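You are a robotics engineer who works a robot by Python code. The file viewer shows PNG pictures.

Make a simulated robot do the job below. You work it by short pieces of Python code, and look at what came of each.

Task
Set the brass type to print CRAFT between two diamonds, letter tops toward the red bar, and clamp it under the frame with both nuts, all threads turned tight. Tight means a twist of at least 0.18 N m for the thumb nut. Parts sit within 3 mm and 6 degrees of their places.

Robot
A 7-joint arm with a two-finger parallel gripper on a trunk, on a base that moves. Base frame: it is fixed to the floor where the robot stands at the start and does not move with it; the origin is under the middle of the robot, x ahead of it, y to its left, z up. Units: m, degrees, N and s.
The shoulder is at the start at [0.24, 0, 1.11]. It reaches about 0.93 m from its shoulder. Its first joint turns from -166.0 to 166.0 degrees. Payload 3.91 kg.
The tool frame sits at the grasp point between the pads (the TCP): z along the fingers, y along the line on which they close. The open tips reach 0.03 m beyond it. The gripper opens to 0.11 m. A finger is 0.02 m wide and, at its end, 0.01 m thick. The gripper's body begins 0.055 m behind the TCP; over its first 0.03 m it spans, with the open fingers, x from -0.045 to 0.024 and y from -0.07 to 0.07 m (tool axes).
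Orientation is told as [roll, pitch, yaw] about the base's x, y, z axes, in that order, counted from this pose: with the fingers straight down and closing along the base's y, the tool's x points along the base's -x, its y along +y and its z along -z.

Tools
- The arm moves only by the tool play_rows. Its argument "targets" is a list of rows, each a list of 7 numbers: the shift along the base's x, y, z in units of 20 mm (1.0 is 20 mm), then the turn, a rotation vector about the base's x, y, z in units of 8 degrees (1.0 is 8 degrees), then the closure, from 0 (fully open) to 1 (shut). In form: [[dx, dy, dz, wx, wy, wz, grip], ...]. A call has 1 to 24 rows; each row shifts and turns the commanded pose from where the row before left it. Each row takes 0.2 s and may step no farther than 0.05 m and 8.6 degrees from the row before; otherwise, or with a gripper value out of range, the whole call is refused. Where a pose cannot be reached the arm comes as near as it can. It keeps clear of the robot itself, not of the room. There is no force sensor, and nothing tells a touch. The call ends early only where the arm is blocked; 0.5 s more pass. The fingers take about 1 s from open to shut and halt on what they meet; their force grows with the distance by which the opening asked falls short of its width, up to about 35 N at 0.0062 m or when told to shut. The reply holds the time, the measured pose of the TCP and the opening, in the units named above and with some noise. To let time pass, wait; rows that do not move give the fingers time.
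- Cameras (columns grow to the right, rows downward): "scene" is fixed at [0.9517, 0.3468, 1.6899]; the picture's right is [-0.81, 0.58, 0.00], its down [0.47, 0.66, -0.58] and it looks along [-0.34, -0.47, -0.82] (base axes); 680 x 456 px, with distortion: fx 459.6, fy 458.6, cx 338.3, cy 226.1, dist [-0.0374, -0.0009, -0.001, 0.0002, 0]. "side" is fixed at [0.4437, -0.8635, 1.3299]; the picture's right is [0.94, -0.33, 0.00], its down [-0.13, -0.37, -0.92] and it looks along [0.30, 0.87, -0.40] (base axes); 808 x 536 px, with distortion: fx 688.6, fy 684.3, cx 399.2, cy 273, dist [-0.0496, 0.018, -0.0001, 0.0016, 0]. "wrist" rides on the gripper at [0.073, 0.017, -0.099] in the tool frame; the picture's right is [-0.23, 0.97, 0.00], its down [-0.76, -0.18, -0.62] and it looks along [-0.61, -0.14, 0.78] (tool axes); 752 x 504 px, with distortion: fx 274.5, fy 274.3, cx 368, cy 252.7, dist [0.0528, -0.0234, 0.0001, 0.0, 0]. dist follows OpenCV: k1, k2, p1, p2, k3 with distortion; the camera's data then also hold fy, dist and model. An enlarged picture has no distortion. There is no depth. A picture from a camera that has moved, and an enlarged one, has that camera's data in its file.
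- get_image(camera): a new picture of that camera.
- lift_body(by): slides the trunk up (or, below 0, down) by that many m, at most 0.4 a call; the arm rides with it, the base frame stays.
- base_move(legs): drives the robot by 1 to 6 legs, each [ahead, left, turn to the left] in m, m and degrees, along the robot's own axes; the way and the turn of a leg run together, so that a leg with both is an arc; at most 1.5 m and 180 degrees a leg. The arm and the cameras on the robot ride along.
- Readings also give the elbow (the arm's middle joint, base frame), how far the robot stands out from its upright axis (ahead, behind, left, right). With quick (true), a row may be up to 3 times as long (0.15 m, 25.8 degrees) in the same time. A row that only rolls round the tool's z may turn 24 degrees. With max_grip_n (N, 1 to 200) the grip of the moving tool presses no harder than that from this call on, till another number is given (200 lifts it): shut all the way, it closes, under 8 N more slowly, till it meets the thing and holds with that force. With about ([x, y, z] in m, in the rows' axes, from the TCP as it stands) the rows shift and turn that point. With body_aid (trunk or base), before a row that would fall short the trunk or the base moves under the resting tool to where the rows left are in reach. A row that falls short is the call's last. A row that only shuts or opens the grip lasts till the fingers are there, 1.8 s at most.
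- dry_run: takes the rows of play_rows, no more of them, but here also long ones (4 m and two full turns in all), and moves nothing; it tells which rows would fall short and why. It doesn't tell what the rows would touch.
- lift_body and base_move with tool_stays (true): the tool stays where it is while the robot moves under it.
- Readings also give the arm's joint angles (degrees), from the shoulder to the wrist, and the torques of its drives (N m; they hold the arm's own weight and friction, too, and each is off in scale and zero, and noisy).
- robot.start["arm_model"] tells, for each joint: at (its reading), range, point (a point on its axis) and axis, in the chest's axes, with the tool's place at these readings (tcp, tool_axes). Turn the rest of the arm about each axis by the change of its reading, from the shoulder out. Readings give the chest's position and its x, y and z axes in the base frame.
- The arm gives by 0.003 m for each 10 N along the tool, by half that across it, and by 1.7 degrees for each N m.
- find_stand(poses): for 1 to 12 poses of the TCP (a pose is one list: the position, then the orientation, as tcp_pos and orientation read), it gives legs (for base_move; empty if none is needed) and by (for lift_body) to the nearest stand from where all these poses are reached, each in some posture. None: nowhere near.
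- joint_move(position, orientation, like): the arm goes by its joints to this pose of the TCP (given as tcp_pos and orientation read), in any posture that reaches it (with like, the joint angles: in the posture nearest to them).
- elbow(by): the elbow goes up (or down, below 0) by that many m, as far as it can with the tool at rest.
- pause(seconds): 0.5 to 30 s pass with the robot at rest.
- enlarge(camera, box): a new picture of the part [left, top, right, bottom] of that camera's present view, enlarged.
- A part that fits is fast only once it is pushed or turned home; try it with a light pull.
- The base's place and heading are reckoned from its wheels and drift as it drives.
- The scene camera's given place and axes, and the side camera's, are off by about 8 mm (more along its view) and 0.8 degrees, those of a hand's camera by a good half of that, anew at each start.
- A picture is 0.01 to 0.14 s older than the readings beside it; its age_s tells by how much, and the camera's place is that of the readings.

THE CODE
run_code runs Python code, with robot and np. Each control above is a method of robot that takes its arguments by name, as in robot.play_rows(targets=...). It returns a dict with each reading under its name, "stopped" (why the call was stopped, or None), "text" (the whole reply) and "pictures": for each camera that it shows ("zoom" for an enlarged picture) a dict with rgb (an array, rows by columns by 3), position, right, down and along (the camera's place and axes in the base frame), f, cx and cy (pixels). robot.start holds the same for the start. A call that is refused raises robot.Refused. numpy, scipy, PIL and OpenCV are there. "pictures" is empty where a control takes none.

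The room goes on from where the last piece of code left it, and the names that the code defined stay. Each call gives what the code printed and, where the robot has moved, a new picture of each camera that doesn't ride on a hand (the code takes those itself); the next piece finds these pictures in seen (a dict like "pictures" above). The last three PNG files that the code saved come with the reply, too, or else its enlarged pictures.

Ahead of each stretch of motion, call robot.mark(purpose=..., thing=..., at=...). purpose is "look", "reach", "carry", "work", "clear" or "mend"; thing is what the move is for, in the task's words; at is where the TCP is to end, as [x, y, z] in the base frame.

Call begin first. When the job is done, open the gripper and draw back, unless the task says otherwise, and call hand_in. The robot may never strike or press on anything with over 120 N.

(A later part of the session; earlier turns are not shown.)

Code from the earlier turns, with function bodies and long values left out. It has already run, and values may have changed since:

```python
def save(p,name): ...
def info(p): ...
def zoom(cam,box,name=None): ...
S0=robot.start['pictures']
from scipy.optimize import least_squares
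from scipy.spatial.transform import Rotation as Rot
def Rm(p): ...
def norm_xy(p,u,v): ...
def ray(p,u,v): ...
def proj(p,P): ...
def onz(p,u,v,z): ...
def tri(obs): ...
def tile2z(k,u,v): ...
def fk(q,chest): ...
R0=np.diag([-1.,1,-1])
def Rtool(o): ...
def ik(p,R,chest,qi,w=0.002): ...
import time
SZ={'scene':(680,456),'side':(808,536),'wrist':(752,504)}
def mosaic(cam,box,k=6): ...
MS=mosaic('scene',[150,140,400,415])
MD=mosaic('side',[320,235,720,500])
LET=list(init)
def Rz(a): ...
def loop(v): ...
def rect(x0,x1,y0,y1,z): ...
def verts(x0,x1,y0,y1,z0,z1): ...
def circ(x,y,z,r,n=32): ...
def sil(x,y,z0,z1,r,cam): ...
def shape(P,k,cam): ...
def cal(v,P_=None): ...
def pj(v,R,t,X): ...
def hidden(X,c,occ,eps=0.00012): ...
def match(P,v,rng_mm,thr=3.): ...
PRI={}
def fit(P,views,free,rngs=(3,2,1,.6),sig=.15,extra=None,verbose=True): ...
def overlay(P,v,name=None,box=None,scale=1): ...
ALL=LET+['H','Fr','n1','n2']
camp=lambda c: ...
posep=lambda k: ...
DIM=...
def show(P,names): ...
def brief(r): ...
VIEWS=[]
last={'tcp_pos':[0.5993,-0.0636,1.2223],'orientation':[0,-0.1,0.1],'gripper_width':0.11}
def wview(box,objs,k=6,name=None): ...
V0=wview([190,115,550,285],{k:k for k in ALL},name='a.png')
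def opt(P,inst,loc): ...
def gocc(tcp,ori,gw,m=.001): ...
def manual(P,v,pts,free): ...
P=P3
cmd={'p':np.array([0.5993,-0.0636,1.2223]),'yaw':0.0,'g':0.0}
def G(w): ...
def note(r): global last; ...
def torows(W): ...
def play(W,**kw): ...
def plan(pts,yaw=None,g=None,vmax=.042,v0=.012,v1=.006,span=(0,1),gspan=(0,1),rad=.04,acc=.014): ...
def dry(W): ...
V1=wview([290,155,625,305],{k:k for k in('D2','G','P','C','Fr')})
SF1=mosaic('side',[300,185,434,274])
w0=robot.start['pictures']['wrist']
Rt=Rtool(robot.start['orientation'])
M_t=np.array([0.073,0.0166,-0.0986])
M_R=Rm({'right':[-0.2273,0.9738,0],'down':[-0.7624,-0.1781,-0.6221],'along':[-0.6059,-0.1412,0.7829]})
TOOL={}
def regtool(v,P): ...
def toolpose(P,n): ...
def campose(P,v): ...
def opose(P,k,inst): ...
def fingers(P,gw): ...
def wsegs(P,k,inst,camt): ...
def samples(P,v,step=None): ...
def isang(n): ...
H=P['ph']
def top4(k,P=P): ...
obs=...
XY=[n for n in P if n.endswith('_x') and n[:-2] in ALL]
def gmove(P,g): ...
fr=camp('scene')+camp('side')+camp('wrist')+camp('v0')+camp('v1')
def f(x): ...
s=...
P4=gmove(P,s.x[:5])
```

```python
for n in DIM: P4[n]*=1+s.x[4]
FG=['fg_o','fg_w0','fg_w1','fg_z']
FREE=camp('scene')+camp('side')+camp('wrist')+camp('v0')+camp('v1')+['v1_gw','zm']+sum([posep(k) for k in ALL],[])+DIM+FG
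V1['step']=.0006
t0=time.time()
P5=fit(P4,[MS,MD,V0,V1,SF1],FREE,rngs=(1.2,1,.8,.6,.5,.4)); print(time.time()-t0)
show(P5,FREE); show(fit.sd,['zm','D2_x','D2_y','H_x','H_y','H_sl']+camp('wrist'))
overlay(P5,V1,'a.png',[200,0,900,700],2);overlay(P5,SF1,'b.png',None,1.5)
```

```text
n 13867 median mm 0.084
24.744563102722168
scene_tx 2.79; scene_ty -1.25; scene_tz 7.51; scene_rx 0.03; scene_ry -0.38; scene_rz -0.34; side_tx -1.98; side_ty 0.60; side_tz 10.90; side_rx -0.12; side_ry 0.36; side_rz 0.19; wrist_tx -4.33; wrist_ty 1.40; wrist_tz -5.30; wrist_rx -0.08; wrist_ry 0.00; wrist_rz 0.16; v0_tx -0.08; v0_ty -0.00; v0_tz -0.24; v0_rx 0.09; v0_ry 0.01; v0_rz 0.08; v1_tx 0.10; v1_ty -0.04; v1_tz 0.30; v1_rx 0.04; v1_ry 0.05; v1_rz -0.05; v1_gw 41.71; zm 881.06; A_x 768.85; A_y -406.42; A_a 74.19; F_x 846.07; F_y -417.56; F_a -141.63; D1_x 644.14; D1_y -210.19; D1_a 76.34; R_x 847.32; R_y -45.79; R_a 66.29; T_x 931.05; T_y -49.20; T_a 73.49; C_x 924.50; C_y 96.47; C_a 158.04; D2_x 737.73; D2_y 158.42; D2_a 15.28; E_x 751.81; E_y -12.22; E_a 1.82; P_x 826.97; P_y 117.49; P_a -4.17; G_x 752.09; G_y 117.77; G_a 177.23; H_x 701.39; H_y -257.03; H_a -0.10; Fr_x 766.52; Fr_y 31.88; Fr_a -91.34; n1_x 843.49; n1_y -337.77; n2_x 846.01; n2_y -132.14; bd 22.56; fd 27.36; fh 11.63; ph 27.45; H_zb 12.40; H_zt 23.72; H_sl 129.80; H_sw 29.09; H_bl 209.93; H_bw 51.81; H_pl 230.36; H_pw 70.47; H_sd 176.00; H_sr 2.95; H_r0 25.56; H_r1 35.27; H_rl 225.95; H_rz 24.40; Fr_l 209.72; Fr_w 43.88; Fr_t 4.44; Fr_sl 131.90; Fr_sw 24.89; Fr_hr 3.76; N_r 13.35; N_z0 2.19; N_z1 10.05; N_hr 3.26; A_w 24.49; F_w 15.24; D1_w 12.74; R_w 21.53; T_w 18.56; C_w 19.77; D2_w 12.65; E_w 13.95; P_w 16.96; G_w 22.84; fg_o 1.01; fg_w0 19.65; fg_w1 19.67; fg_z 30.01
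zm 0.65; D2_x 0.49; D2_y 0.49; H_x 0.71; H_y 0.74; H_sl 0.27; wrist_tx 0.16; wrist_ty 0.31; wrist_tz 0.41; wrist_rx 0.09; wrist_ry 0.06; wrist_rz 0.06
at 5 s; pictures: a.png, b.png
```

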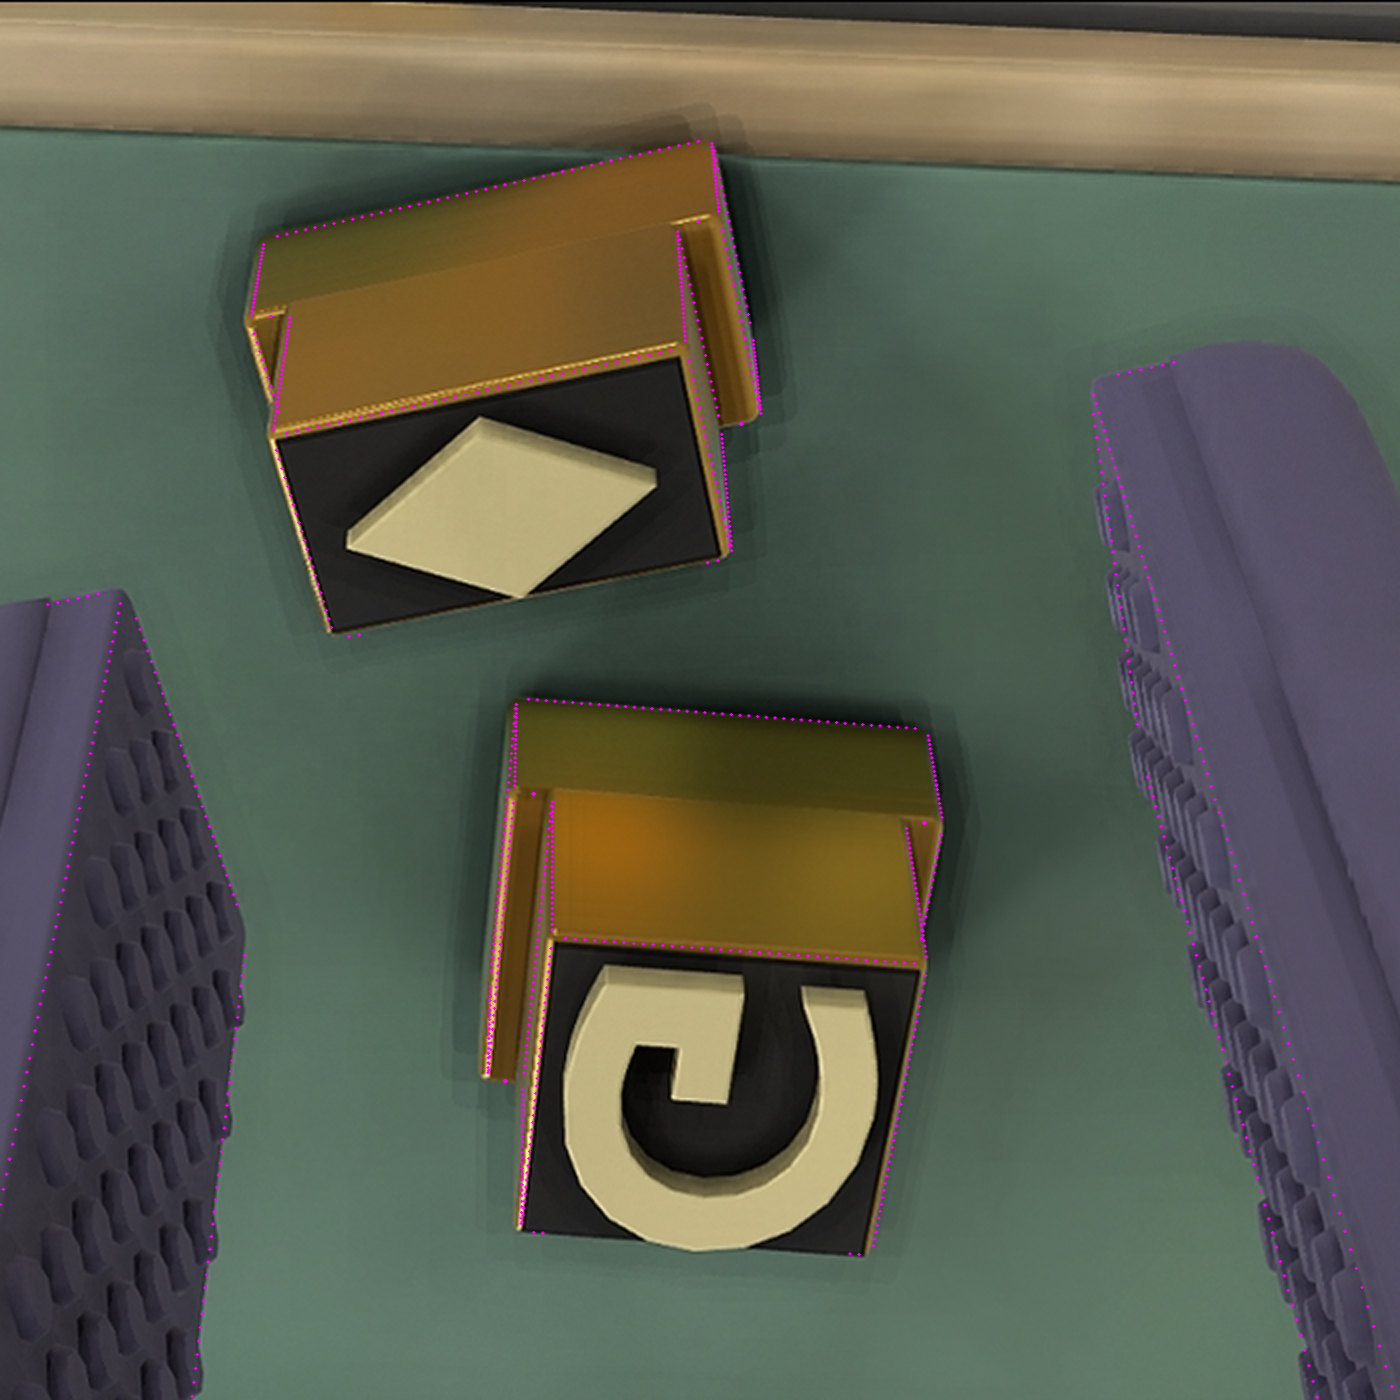

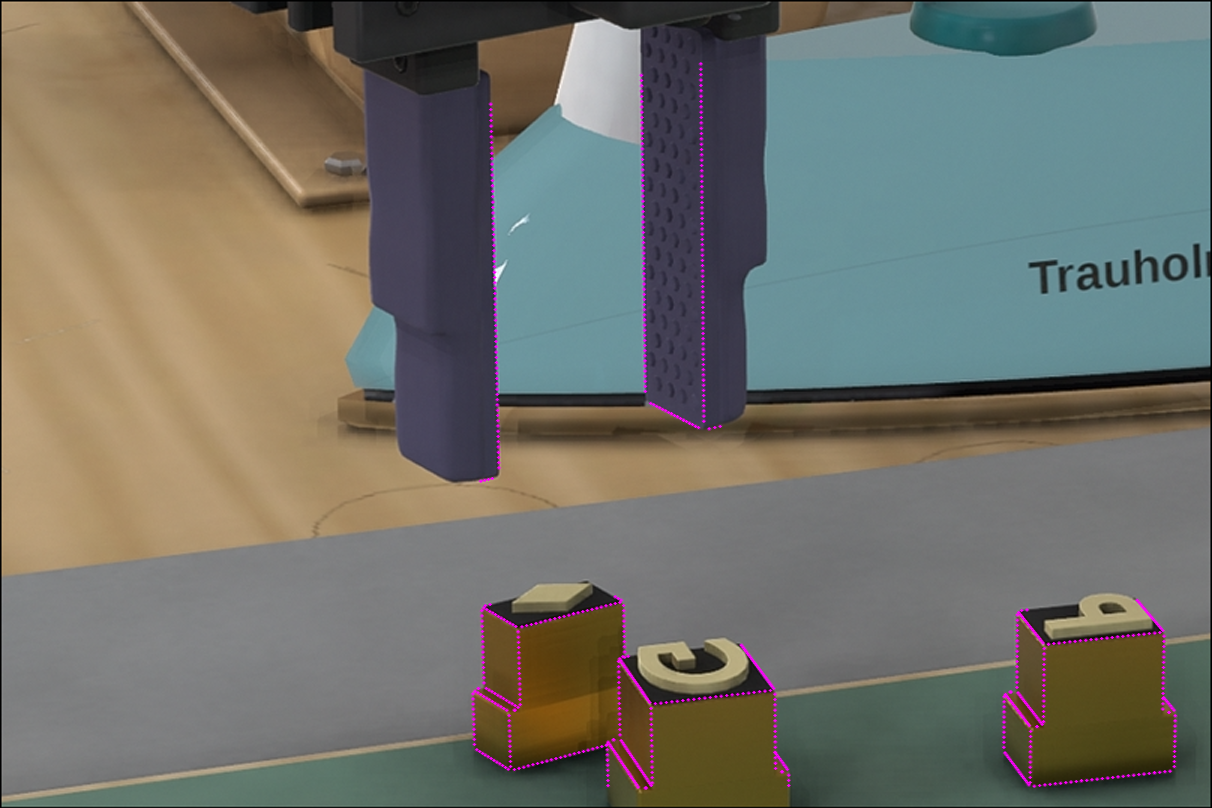

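```python
P=P5
def toolinfo(P,n):
    Rt,tt=toolpose(P,n); e=Rot.from_matrix(Rt@R0).as_euler('xyz',degrees=True); return tt,e,tt+Rt@[0,0,.024]
def wrap(a): return (a+180)%360-180
def grasp_target(P,k,n,yaw,off=0.,hz=.0155):
    "off: how far the pad centre lies from the piece's centre, along the piece's own y"
    tt,e,tip=toolinfo(P,n); R,t=opose(P,k,k)
    want=t+R@[0,off,hz+.006]; c0,y0=TOOL[n]['cmd']
    return c0+want-tip, y0+wrap(yaw-e[2])
print(toolinfo(P,'v1'))
p,y=grasp_target(P,'D2','v1',P['D2_a']-90); print(p,y)
W=plan([p+[0,0,.02],p],yaw=y,g=G(.036),v0=.008,v1=.004,span=(0,.6),rad=.01); print(np.round(W,4))
robot.mark(purpose='reach',thing='first diamond',at=p.tolist())
r=play(W)
def grip(g,**kw): return play([[*cmd['p'],cmd['yaw'],g]],**kw)
r=grip(1.0,max_grip_n=15)
save(robot.get_image(camera='wrist')['pictures']['wrist'],'a.png')
```

```text
(array([0.7444, 0.1648, 0.9677]), array([ -0.3261,   0.0208, -74.6576]), array([0.7443, 0.1648, 0.9437]))
[0.7363 0.1574 0.9269] -74.65094278816116
[[  0.74     0.1609   0.9588 -74.6198   0.6309]
 [  0.7367   0.1577   0.944  -74.6509   0.6509]
 [  0.7363   0.1574   0.9327 -74.6509   0.6653]
 [  0.7363   0.1574   0.9269 -74.6509   0.6727]]
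t 7.1 tcp [0.7376, 0.1605, 0.9279] d [1.3 3.1 1. ] ori [0.0, 0.3, -74.5] yawcmd -74.65 w 0.036 q [25.1, 102.8, -95.0, 114.7, -80.2, 79.9, -17.2] tq [1.92, 13.75, 8.55, -1.29, -0.1, 0.04, -0.08] chz 1.1093  
t 8.4 tcp [0.7377, 0.16, 0.928] d [1.4 2.6 1.1] ori [0.0, 0.3, -74.5] yawcmd -74.65 w 0.0225 q [25.1, 102.8, -95.0, 114.7, -80.2, 80.0, -17.2] tq [0.91, 13.5, 8.64, -1.87, -0.05, 0.05, -0.03] chz 1.1093
at 8 s; pictures: scene, side, a.png
```

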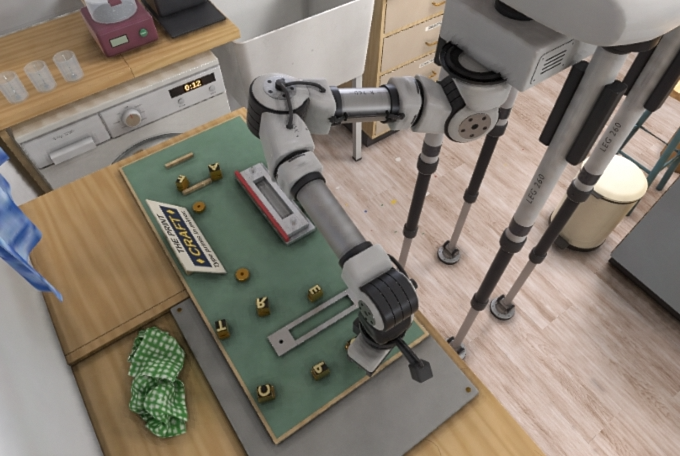

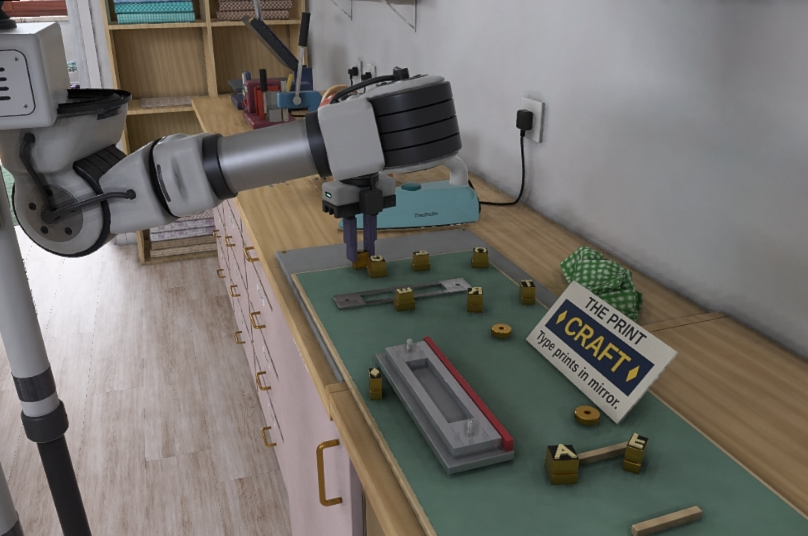

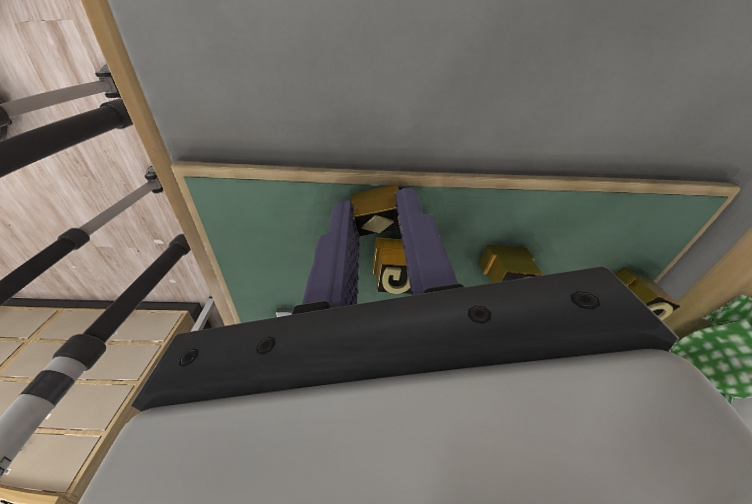

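```python
def newview(box,objs,held=None,k=6,gm=.001):
    v=wview(box,objs,k); regtool(v,P); v['gm']=gm; v['step']=.0006; v['objs']['fg']=(v['id'],None)
    if held: v['objs'][held[0]]=(v['id'],held[1])
    return v
def inhand(P,h,k,n,inst=None):
    R,t=opose(P,k,inst or k); Rt,tt=toolpose(P,n); Rh=Rt@R0; l=Rh.T@(t-tt); a=Rot.from_matrix(Rh.T@R).as_euler('zyx',degrees=True)[0]
    P.update({h+'_x':l[0],h+'_y':l[1],h+'_z':l[2],h+'_a':a,h+'_rx':0.,h+'_ry':0.})
    PRI[h+'_rx']=(0,1.);PRI[h+'_ry']=(0,2.)
handp=lambda h:[h+'_'+s for s in('x','y','z','a','rx','ry')]
V2=newview([318,165,555,300],{k:k for k in('G','P')},held=('D2','hD2'))
inhand(P,'hD2','D2','v2'); P['hD2_y']=0; P['hD2_a']=90
P=fit(P,[V2],camp('v2')+handp('hD2')+['v2_gw'],rngs=(1.5,1,.7,.5,.3)); show(P,camp('v2')+handp('hD2')+['v2_gw']); print(toolinfo(P,'v2'),opose(P,'D2',('v2','hD2'))[1])
overlay(P,V2,'a.png',[50,0,750,800],1.6)
```

```text
n 735 median mm 0.038
v2_tx -0.30; v2_ty -0.47; v2_tz 0.09; v2_rx -0.02; v2_ry 0.02; v2_rz -0.11; hD2_x -0.58; hD2_y 0.39; hD2_z -43.63; hD2_a 89.61; hD2_rx 0.00; hD2_ry 0.02; v2_gw 22.11
(array([0.7368, 0.1593, 0.9281]), array([ -0.0627,   0.2179, -74.5641]), array([0.7368, 0.1594, 0.9041])) [0.7369 0.1601 0.8845]
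at 8 s; pictures: a.png
```

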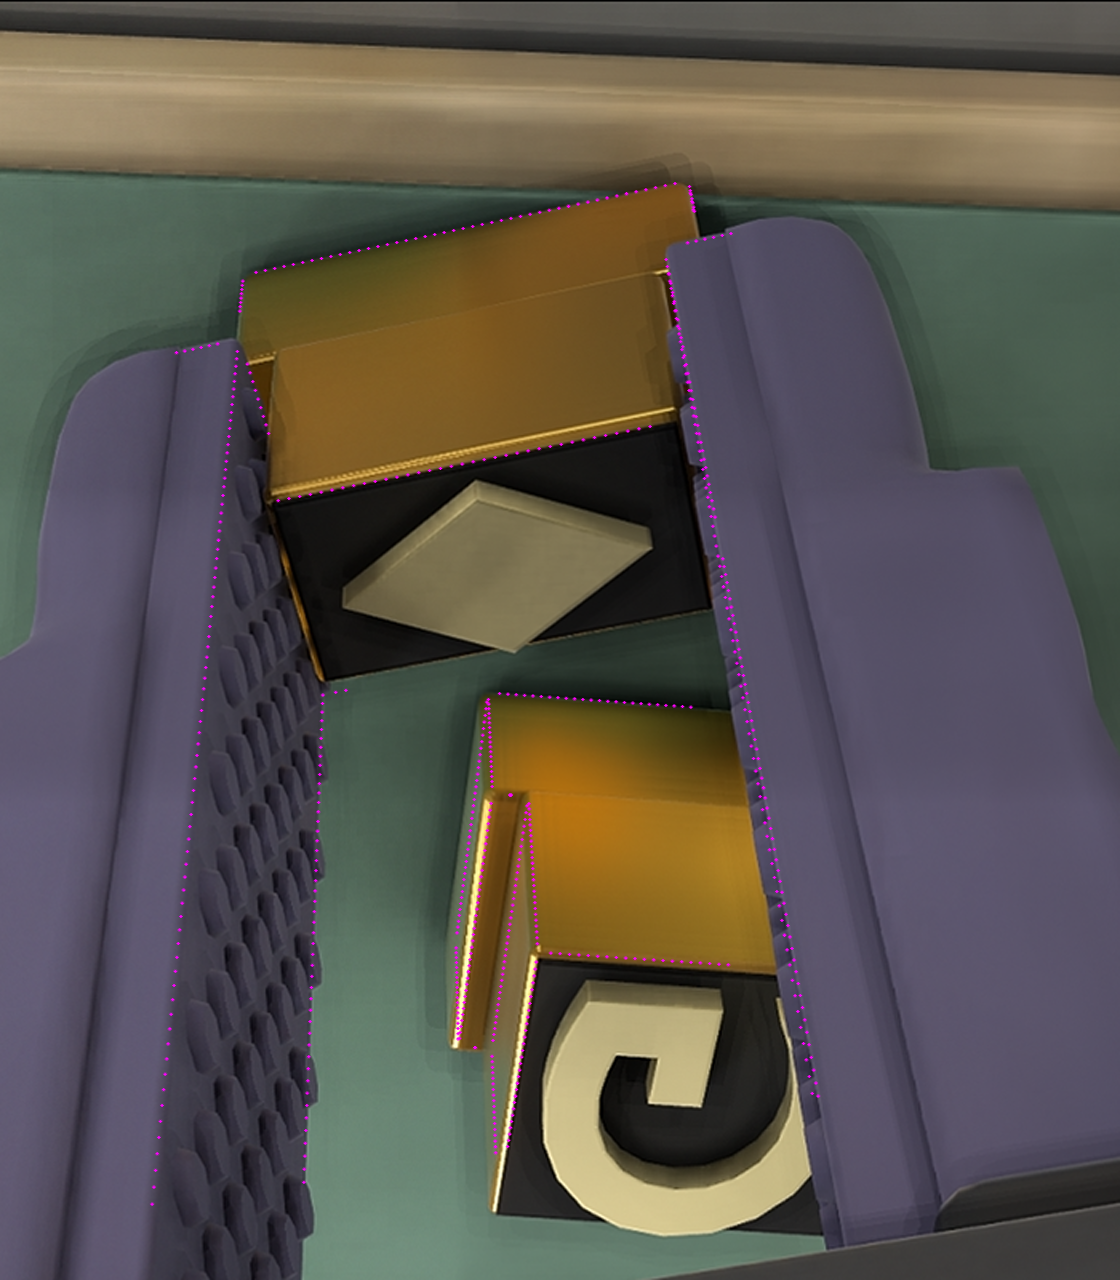

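```python
_E=[]
for ax in range(3):
    a1,a2=[i for i in range(3) if i!=ax]
    for s1 in(-1,1):
        for s2 in(-1,1): _E.append((ax,a1,s1,a2,s2))
_N1=np.zeros((12,3));_N2=np.zeros((12,3));_D=np.zeros((12,3))
for i,(ax,a1,s1,a2,s2) in enumerate(_E): _N1[i,a1]=s1;_N2[i,a2]=s2;_D[i,ax]=1
def redge(mid,hl,D,N1,N2,r,cam):
    ax=mid-r*(N1+N2); v=cam-ax; f1=(N1*v).sum(1)>0; f2=(N2*v).sum(1)>0
    m=np.cross(D,v); m/=np.linalg.norm(m,axis=1)[:,None]+1e-12; m*=np.sign((m*(N1+N2)).sum(1))[:,None]
    silh=f1!=f2; c=ax+r*np.where(silh[:,None],m,(N1+N2)/np.sqrt(2))
    return np.stack([c-D*hl[:,None],c+D*hl[:,None]],1),silh,f1&f2
def rbox(x0,x1,y0,y1,z0,z1,r,cam):
    c=np.array([x0+x1,y0+y1,z0+z1])/2;h=np.array([x1-x0,y1-y0,z1-z0])/2
    return redge(c+(_N1+_N2)*h,(_D@h)-r,_D,_N1,_N2,r,cam)
def rhole(hx,hy,z,r,cam):
    mid=np.array([[hx,0,z],[-hx,0,z],[0,hy,z],[0,-hy,z]]);D=np.array([[0,1,0],[0,1,0],[1,0,0],[1,0,0.]])
    N1=np.array([[-1,0,0],[1,0,0],[0,-1,0],[0,1,0.]]);N2=np.tile([0,0,1.],(4,1))
    return redge(mid,np.array([hy,hy,hx,hx]),D,N1,N2,r,cam)
TOPE=np.array([(a2==2 and s2==1) for ax,a1,s1,a2,s2 in _E]); BOTE=np.array([(a2==2 and s2==-1) for ax,a1,s1,a2,s2 in _E]); VERT=np.array([ax==2 for ax,*_ in _E])
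def sb(x0,x1,y0,y1,z0,z1,e): return ('b',x0+e,x1-e,y0+e,y1-e,z0+e,z1-e)
def shape(P,k,cam):
    if k in LET:
        b,f,h,H,w=P['bd']/2,P['fd']/2,P['fh'],P['ph'],P[k+'_w']/2; r=P['p_r']; ins=P['p_in']
        S1,s1,c1=rbox(-f,f,-w,w,0,h,r,cam); S2,s2,c2=rbox(-b,b,-w,w,h,H,r,cam)
        S3=rect(-b+ins,b-ins,-w+ins,w-ins,H+P['p_t'])
        w1=s1&~(TOPE&(_D[:,0]==1)); w2=s2&VERT
        e=r*.5
        return np.concatenate([S1,S2,S3]),[sb(-f,f,-w,w,0,h,e),sb(-b,b,-w,w,0,H,e),('b',-b*.6,b*.6,-w*.5,w*.5,H-.001,H+.002)],np.r_[w1,w2,np.ones(4)]
    if k=='H':
        zb,zt=P['H_zb'],P['H_zt']; sl,sw,bl,bw,pl,pw=[P['H_'+s]/2 for s in('sl','sw','bl','bw','pl','pw')]; sd=P['H_sd']/2; sr=P['H_sr']; sh=P['H_sh']; rl=P['H_rl']/2; r=P['H_r']
        S1,s1,c1=rhole(sw,sl,zt,r,cam); S2,s2,c2=rbox(-bw,bw,-bl,bl,zb,zt,r,cam); S3,s3,c3=rbox(-pw,pw,-pl,pl,P['H_z0'],zb,.001,cam); S4,s4,c4=rbox(P['H_r0'],P['H_r1'],-rl,rl,zb,P['H_rz'],.001,cam)
        S=[S1,S2,S3,S4,rect(-sw,sw,-sl,sl,zb)]+[sil(0,s*sd,zt+.001,zt+sh-.002,sr,cam) for s in(-1,1)]
        wt=np.r_[np.ones(4),(s2|c2)&~BOTE,s3,s4&~BOTE,np.ones(4),np.ones(4)]; e=r*.4
        O=[sb(-pw,pw,-pl,pl,P['H_z0'],zb,.0004),sb(-bw,-sw,-bl,bl,zb,zt,e),sb(sw,bw,-bl,bl,zb,zt,e),sb(-bw,bw,sl,bl,zb,zt,e),sb(-bw,bw,-bl,-sl,zb,zt,e),sb(P['H_r0'],P['H_r1'],-rl,rl,zb,P['H_rz'],.0004),('c',0,sd,sr,zt,zt+sh),('c',0,-sd,sr,zt,zt+sh)]
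        return np.concatenate(S),O,wt
    if k=='Fr':
        l,w,sl,sw=[P['Fr_'+s]/2 for s in('l','w','sl','sw')];t=P['Fr_t'];sd=P['H_sd']/2; r=P['Fr_r']
        S1,s1,c1=rhole(sw,sl,t,r,cam); S2,s2,c2=rbox(-w,w,-l,l,0,t,r,cam); e=r*.4
        S=[S1,S2,rect(-sw,sw,-sl,sl,0.0001),circ(0,sd,t,P['Fr_hr'],24),circ(0,-sd,t,P['Fr_hr'],24)]
        return np.concatenate(S),[sb(-w,-sw,-l,l,0,t,e),sb(sw,w,-l,l,0,t,e),sb(-w,w,sl,l,0,t,e),sb(-w,w,-l,-sl,0,t,e)],np.r_[np.ones(4),(s2|c2)&~VERT,np.ones(4+48)]
    if k in('n1','n2'):
        r=P['N_r']; c=P.get('N_c',.0004)
        S=np.concatenate([circ(0,0,P['N_z1'],r-c),circ(0,0,P['N_z1'],P['N_hr'],16),circ(0,0,P['N_z0'],r-c),sil(0,0,P['N_z0']+.001,P['N_z1']-.001,r,cam)])
        return S,[('c',0,0,r-c,P['N_z0'],P['N_z1'])],np.ones(len(S))
def wsegs(P,k,inst,camt):
    R,t=opose(P,k,inst)
    if k=='fg': S,O=fingers(P,P[inst[0]+'_gw']); wt=np.ones(len(S))
    else: S,O,wt=shape(P,k,R.T@(camt-t))
    wsegs.wt=wt
    return S@R.T+t,(R,t,O)
def gboxes(gw,m):
    h=gw/2+.0005
    return [('b',-.01-m,.01+m,h,h+.0105+m,-.06,.03+m),('b',-.01-m,.01+m,-h-.0105-m,-h,-.06,.03+m),
       ('b',-.0105-m,.0105+m,h,h+.019+m,-.06,.003),('b',-.0105-m,.0105+m,-h-.019-m,-h,-.06,.003),
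       ('b',-.045,.025,-.075,.075,-.14,-.052)]
def samples(P,v,step=None):
    step=step or v.get('step',.001)
    Rc,tc=campose(P,v); W={};WT={}
    for k,i in v['objs'].items(): W[k]=wsegs(P,k,i,tc); WT[k]=wsegs.wt
    occ=[w[1] for w in W.values()]; out={}; g=[]
    if 'id' in v:
        Rt,tt=toolpose(P,v['id']); g=[(Rt,tt,gboxes(P[v['id']+'_gw'],v.get('gm',.0006)))]
    for k,(S,_) in W.items():
        if k in v.get('skip',()): continue
        L=np.linalg.norm(S[:,1]-S[:,0],axis=1); I=[];Tt=[]
        for i,l in enumerate(L):
            if not WT[k][i]: continue
            n=int(max(1,min(l/step,100))); m=min(.5,.0006/max(l,1e-9)) if l>.0028 else .5
            tt_=np.linspace(m,1-m,n) if n>1 else [.5]
            I+=[i]*len(tt_);Tt+=list(tt_)
        I=np.array(I);Tt=np.array(Tt); X=S[I,0]+(S[I,1]-S[I,0])*Tt[:,None]
        oc=occ+(g if k!='fg' else [(a,b,c[-1:]) for a,b,c in g])
        ok=~hidden(X,tc,oc)&(((X-tc)@Rc[2])>.03)
        u=pj(v,Rc,tc,X); h,w=v['rgb'].shape[:2]; ok&=(u[:,0]>14)&(u[:,0]<w-14)&(u[:,1]>14)&(u[:,1]<h-14)
        e=S[I,1]-S[I,0]; e/=np.linalg.norm(e,axis=1)[:,None]
        d=pj(v,Rc,tc,X+e*1e-4)-u; d/=np.linalg.norm(d,axis=1)[:,None]+1e-12
        ppm=v['f']/((X-tc)@Rc[2])/1000
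        out[k]=(I[ok],Tt[ok],u[ok],d[ok],ppm[ok])
    return out
P.update(p_r=.0006,p_in=.0005,p_t=0.0001,H_r=.0004,Fr_r=.0004,H_z0=.002,H_r0=.0275,H_zb=.012,H_zt=.0238,bd=.0228,fd=.0277,fh=.0118,ph=.0276)
for k in LET: P[k+'_w']+=.0002
PRI.update(p_r=(.0006,.0002),p_in=(.0005,.0003),H_r=(.0004,.0001),Fr_r=(.0004,.0001))
DIM+=['p_r','p_in','H_z0']
# while it stands on the mat the held diamond is a standing piece
V2['objs']['D2']='D2b'; P.update(D2b_x=P['D2_x'],D2b_y=P['D2_y'],D2b_a=P['D2_a'])
FREE=camp('scene')+camp('side')+camp('wrist')+camp('v0')+camp('v1')+camp('v2')+['v1_gw','v2_gw','zm']+sum([posep(k) for k in ALL+['D2b']],[])+DIM+FG
P6=fit(P,[MS,MD,V0,V1,SF1,V2],FREE,rngs=(1,.8,.6,.5,.4,.35))
show(P6,FREE)
overlay(P6,V2,'a.png',[50,0,750,800],1.6); overlay(P6,MD,'b.png',[200,560,1300,1610]);overlay(P6,MD,'c.png',[1250,950,2100,1610],1.5)
```

```text
n 13464 median mm 0.062
scene_tx 1.85; scene_ty -0.83; scene_tz 7.64; scene_rx 0.04; scene_ry -0.32; scene_rz -0.43; side_tx -1.18; side_ty 0.12; side_tz 12.29; side_rx -0.13; side_ry 0.31; side_rz 0.16; wrist_tx -4.59; wrist_ty 1.16; wrist_tz -4.69; wrist_rx -0.17; wrist_ry 0.12; wrist_rz 0.12; v0_tx 0.03; v0_ty 0.06; v0_tz 0.06; v0_rx 0.07; v0_ry 0.11; v0_rz 0.04; v1_tx 0.11; v1_ty 0.38; v1_tz 0.42; v1_rx 0.01; v1_ry 0.03; v1_rz -0.00; v2_tx -0.12; v2_ty -0.49; v2_tz -0.41; v2_rx -0.12; v2_ry -0.09; v2_rz -0.04; v1_gw 41.96; v2_gw 22.41; zm 881.29; A_x 769.35; A_y -405.49; A_a 74.34; F_x 846.45; F_y -416.45; F_a -141.15; D1_x 644.50; D1_y -209.68; D1_a 76.57; R_x 847.36; R_y -45.20; R_a 66.19; T_x 931.00; T_y -48.51; T_a 73.29; C_x 924.42; C_y 96.96; C_a 158.44; D2_x 737.66; D2_y 158.65; D2_a 14.99; E_x 751.93; E_y -11.79; E_a 2.11; P_x 826.96; P_y 117.95; P_a -4.27; G_x 752.06; G_y 117.98; G_a 176.82; H_x 701.80; H_y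 -256.37; H_a -0.05; Fr_x 766.60; Fr_y 32.20; Fr_a -91.27; n1_x 843.85; n1_y -336.82; n2_x 846.16; n2_y -131.50; D2b_x 737.25; D2b_y 158.67; D2b_a 15.16; bd 22.92; fd 27.77; fh 11.66; ph 27.34; H_zb 12.47; H_zt 23.93; H_sl 129.45; H_sw 28.90; H_bl 209.87; H_bw 51.91; H_pl 229.00; H_pw 71.36; H_sd 175.73; H_sr 2.94; H_r0 26.97; H_r1 35.22; H_rl 225.23; H_rz 25.30; Fr_l 209.77; Fr_w 44.01; Fr_t 4.61; Fr_sl 131.64; Fr_sw 24.72; Fr_hr 3.75; N_r 13.34; N_z0 2.26; N_z1 10.11; N_hr 3.26; A_w 24.73; F_w 15.64; D1_w 12.77; R_w 21.80; T_w 18.80; C_w 20.22; D2_w 12.80; E_w 14.26; P_w 17.30; G_w 23.35; p_r 0.49; p_in 0.35; H_z0 1.74; fg_o 0.81; fg_w0 19.56; fg_w1 19.66; fg_z 30.01
at 8 s; pictures: a.png, b.png, c.png
```

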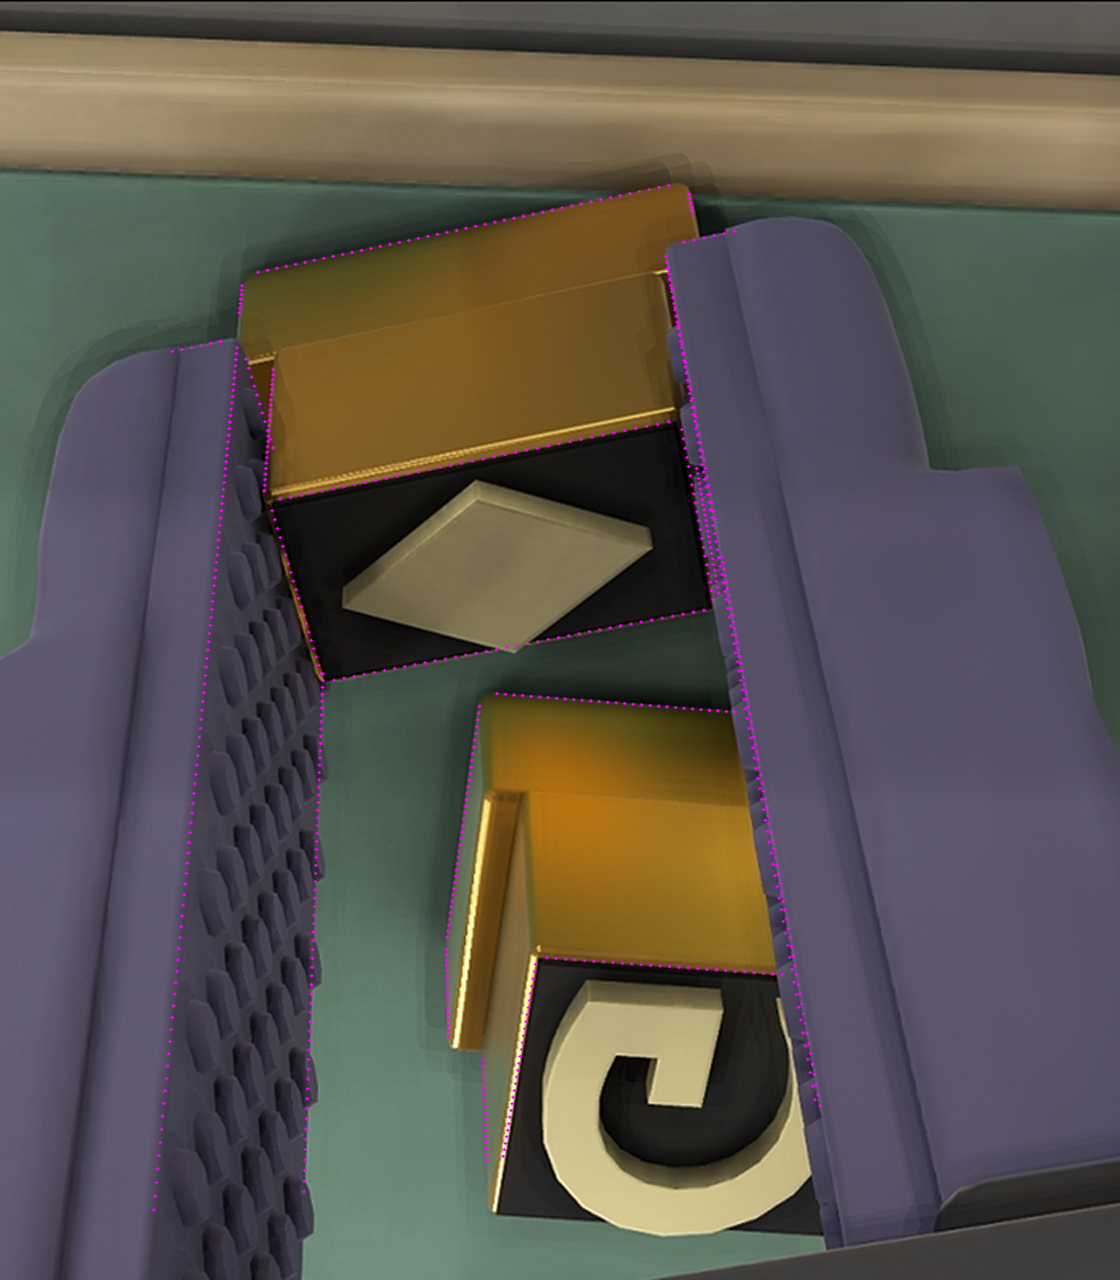

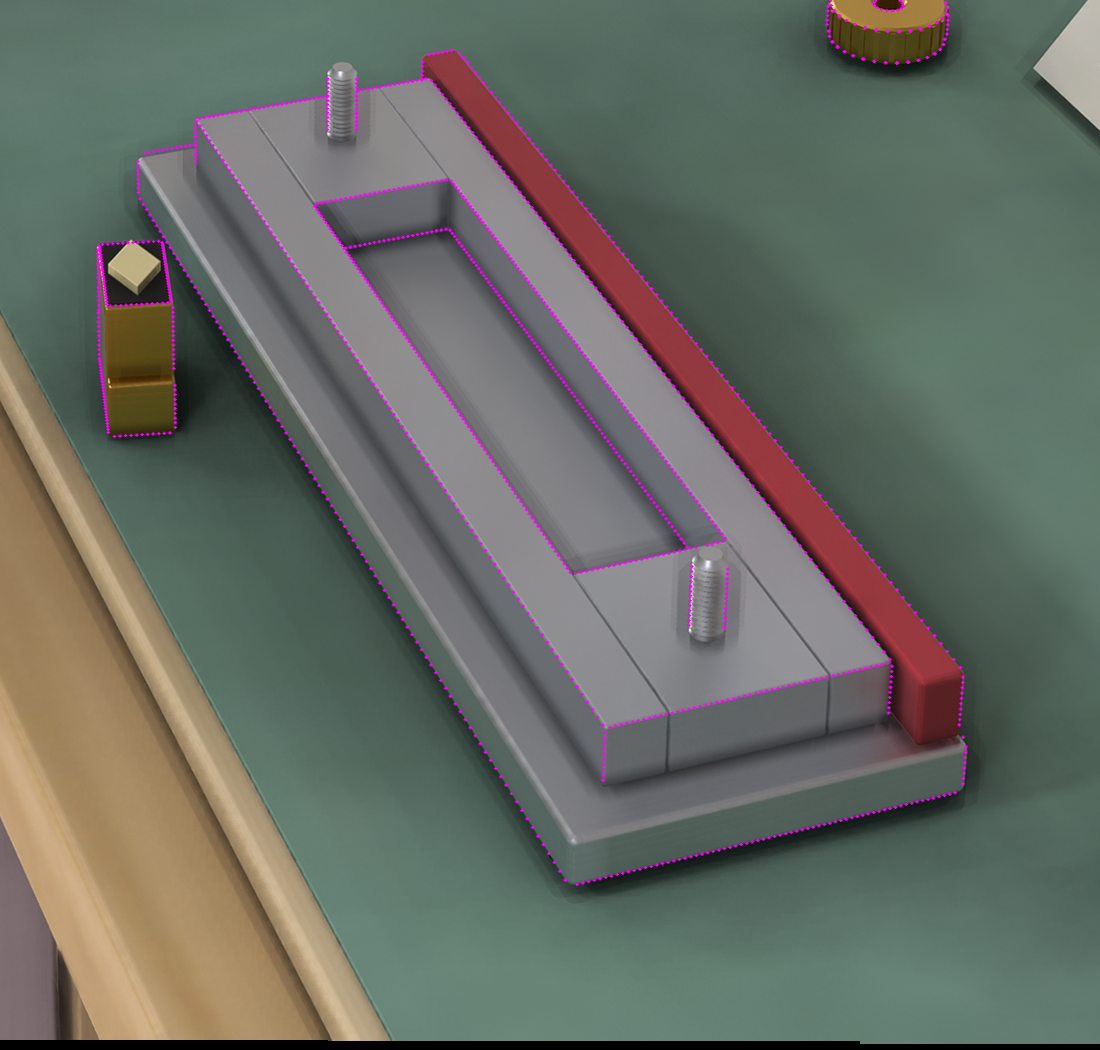

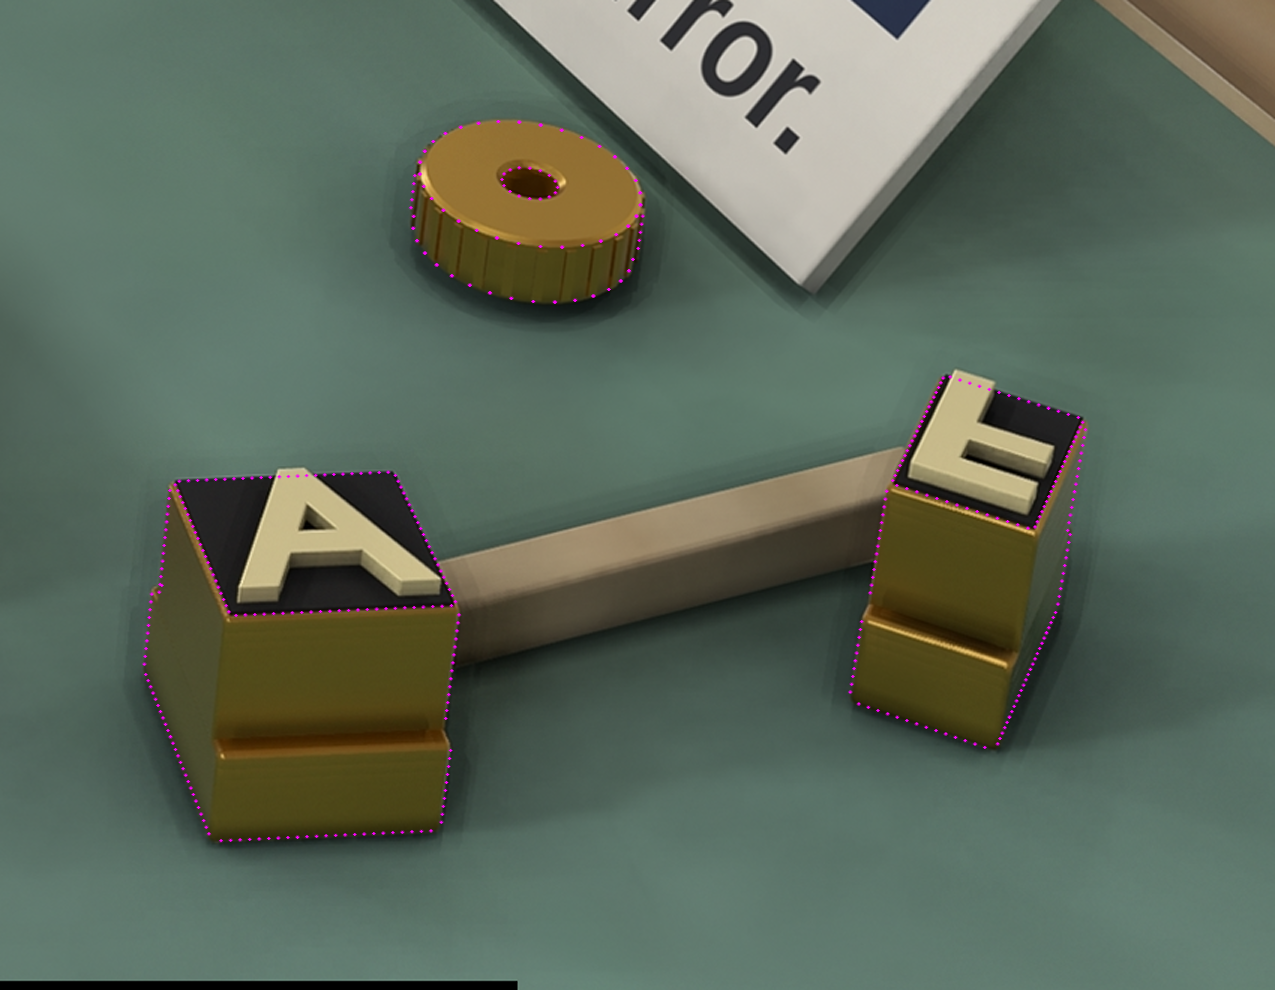

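```python
P=P6
inhand(P,'hD2','D2','v2','D2b'); show(P,handp('hD2'))
def place_cmd(P,h,ly,lz,off,lx=0.,da=0.):
    "commanded pose that puts the held thing at (lx,ly,lz) in the holder's frame; off = actual - commanded"
    yaw=P['H_a']+da-P[h+'_a']; want=opt(P,'H',(lx,ly,lz))
    return want-Rz(yaw)@np.array([P[h+'_x'],P[h+'_y'],P[h+'_z']])-off,yaw
OFF=np.array([.001,.0012,.0003])
ly=P['H_sl']/2-P['D2_w']/2-.0015
p,y=place_cmd(P,'hD2',ly,P['H_zt']+.003,OFF); print(p,y)
c=cmd['p'].copy()
W=plan([[c[0],c[1],.995],[p[0],p[1],.995],p],yaw=y,v0=.008,v1=.003,span=(.15,.8),rad=.03); print(len(W),dry(W)); print(np.round(W,4))
robot.mark(purpose='carry',thing='first diamond',at=(p-[0,0,.015]).tolist())
r=play(W)
save(robot.get_image(camera='wrist')['pictures']['wrist'],'a.png')
```

```text
hD2_x 0.77; hD2_y 0.08; hD2_z -46.30; hD2_a 89.65; hD2_rx 0.00; hD2_ry 0.00
[ 0.7008 -0.2     0.9542] -89.70242948662312
14 every row is in reach
[[  0.7363   0.1574   0.9411 -74.6509   1.    ]
 [  0.7363   0.1573   0.9683 -74.6509   1.    ]
 [  0.734    0.1342   0.9946 -75.3138   1.    ]
 [  0.73     0.0939   0.995  -77.427    1.    ]
 [  0.726    0.0537   0.995  -79.5403   1.    ]
 [  0.722    0.0134   0.995  -81.6536   1.    ]
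 [  0.718   -0.0268   0.995  -83.7669   1.    ]
 [  0.714   -0.0671   0.995  -85.8802   1.    ]
 [  0.71    -0.1073   0.995  -87.9934   1.    ]
 [  0.706   -0.1475   0.995  -89.7024   1.    ]
 [  0.7026  -0.182    0.994  -89.7024   1.    ]
 [  0.7008  -0.1997   0.9782 -89.7024   1.    ]
 [  0.7008  -0.2      0.9617 -89.7024   1.    ]
 [  0.7008  -0.2      0.9542 -89.7024   1.    ]]
t 11.6 tcp [0.7002, -0.1988, 0.9539] d [-0.6  1.2 -0.3] ori [-0.3, 0.0, -89.7] yawcmd -89.7 w 0.0226 q [85.1, 98.9, -85.6, 130.3, -80.2, 87.8, -45.0] tq [0.85, 11.5, 7.92, -1.45, -0.11, 0.02, -0.06] chz 1.1097
at 12 s; pictures: scene, side, a.png
```

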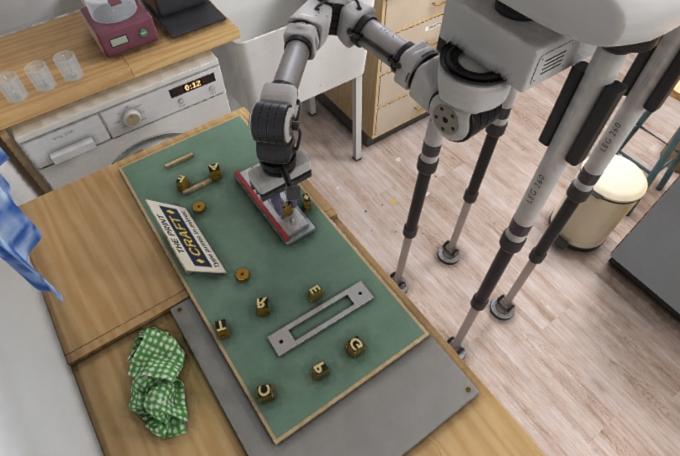

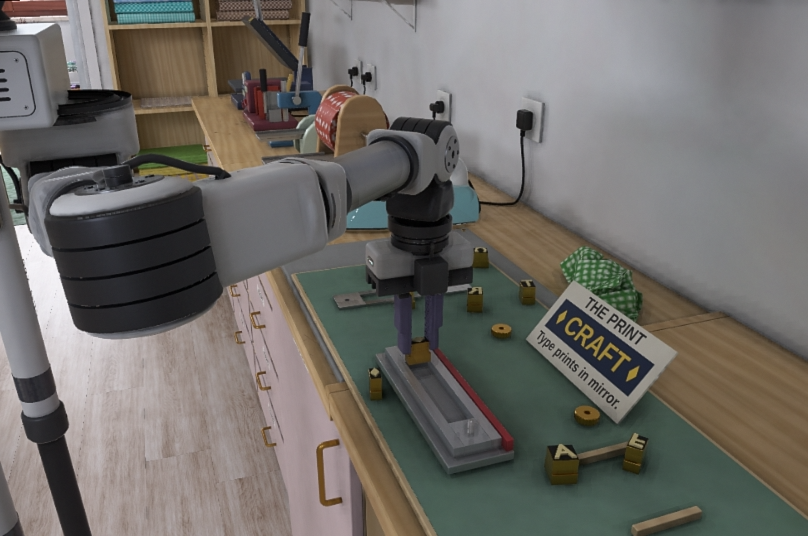

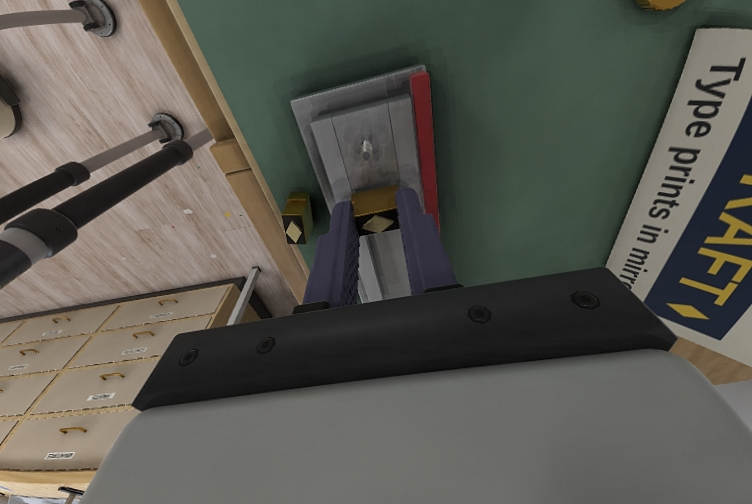

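```python
def fixview(cam,X,n,objs,held=None,half=None,gm=.001):
    full=S0[cam]; u=proj(cal(dict(full,cam=cam)),np.array(X))[0]; W_,H_=SZ[cam]; hw,hh=half or (W_/12,H_/12)
    v=mosaic(cam,[u[0]-hw,u[1]-hh,u[0]-hw+int(2*hw),u[1]-hh+int(2*hh)]); v['objs']=dict(objs); v['gm']=gm; v['step']=.0007
    if n:
        v['id']=n; v['objs']['fg']=(n,None)
        if held: v['objs'][held[0]]=(n,held[1])
    return v
def relH(P,inst,H='H'):
    R,t=opose(P,None,inst); RH,tH=opose(P,None,H); return RH.T@(t-tH)*1000, Rot.from_matrix(RH.T@R).as_euler('xyz',degrees=True)
V3=newview([275,55,455,305],{'H':'H','D1':'D1'},held=('D2','hD2'))
X=opose(P,None,('v3','hD2'))[1]+[0,0,.008]
V3s=fixview('side',X,'v3',{'H':'H','D1':'D1'},('D2','hD2')); V3c=fixview('scene',X,'v3',{'H':'H'},('D2','hD2'))
Q=fit(P,[V3,V3s,V3c],camp('v3')+['v3_gw'],rngs=(2,1.5,1,.6,.4))
Q=fit(Q,[V3,V3s,V3c],camp('v3')+['v3_gw']+handp('hD2'),rngs=(.8,.5,.35))
show(Q,camp('v3')+['v3_gw']+handp('hD2')); print(relH(Q,('v3','hD2')),ly)
overlay(Q,V3,'a.png',[0,0,1080,1300]); overlay(Q,V3s,'b.png',None,1.6); overlay(Q,V3c,'c.png',None,1.8)
```

```text
n 3229 median mm 0.086
n 3211 median mm 0.075
v3_tx 0.09; v3_ty 0.66; v3_tz 0.71; v3_rx -0.03; v3_ry 0.03; v3_rz 0.02; v3_gw 22.39; hD2_x 0.69; hD2_y 0.13; hD2_z -46.09; hD2_a 89.87; hD2_rx 0.25; hD2_ry -0.13
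(array([-1.0372, 57.3164, 27.0411]), array([-0.1817,  0.0481,  0.3309])) 0.05682617575774079
at 12 s; pictures: a.png, b.png, c.png
```

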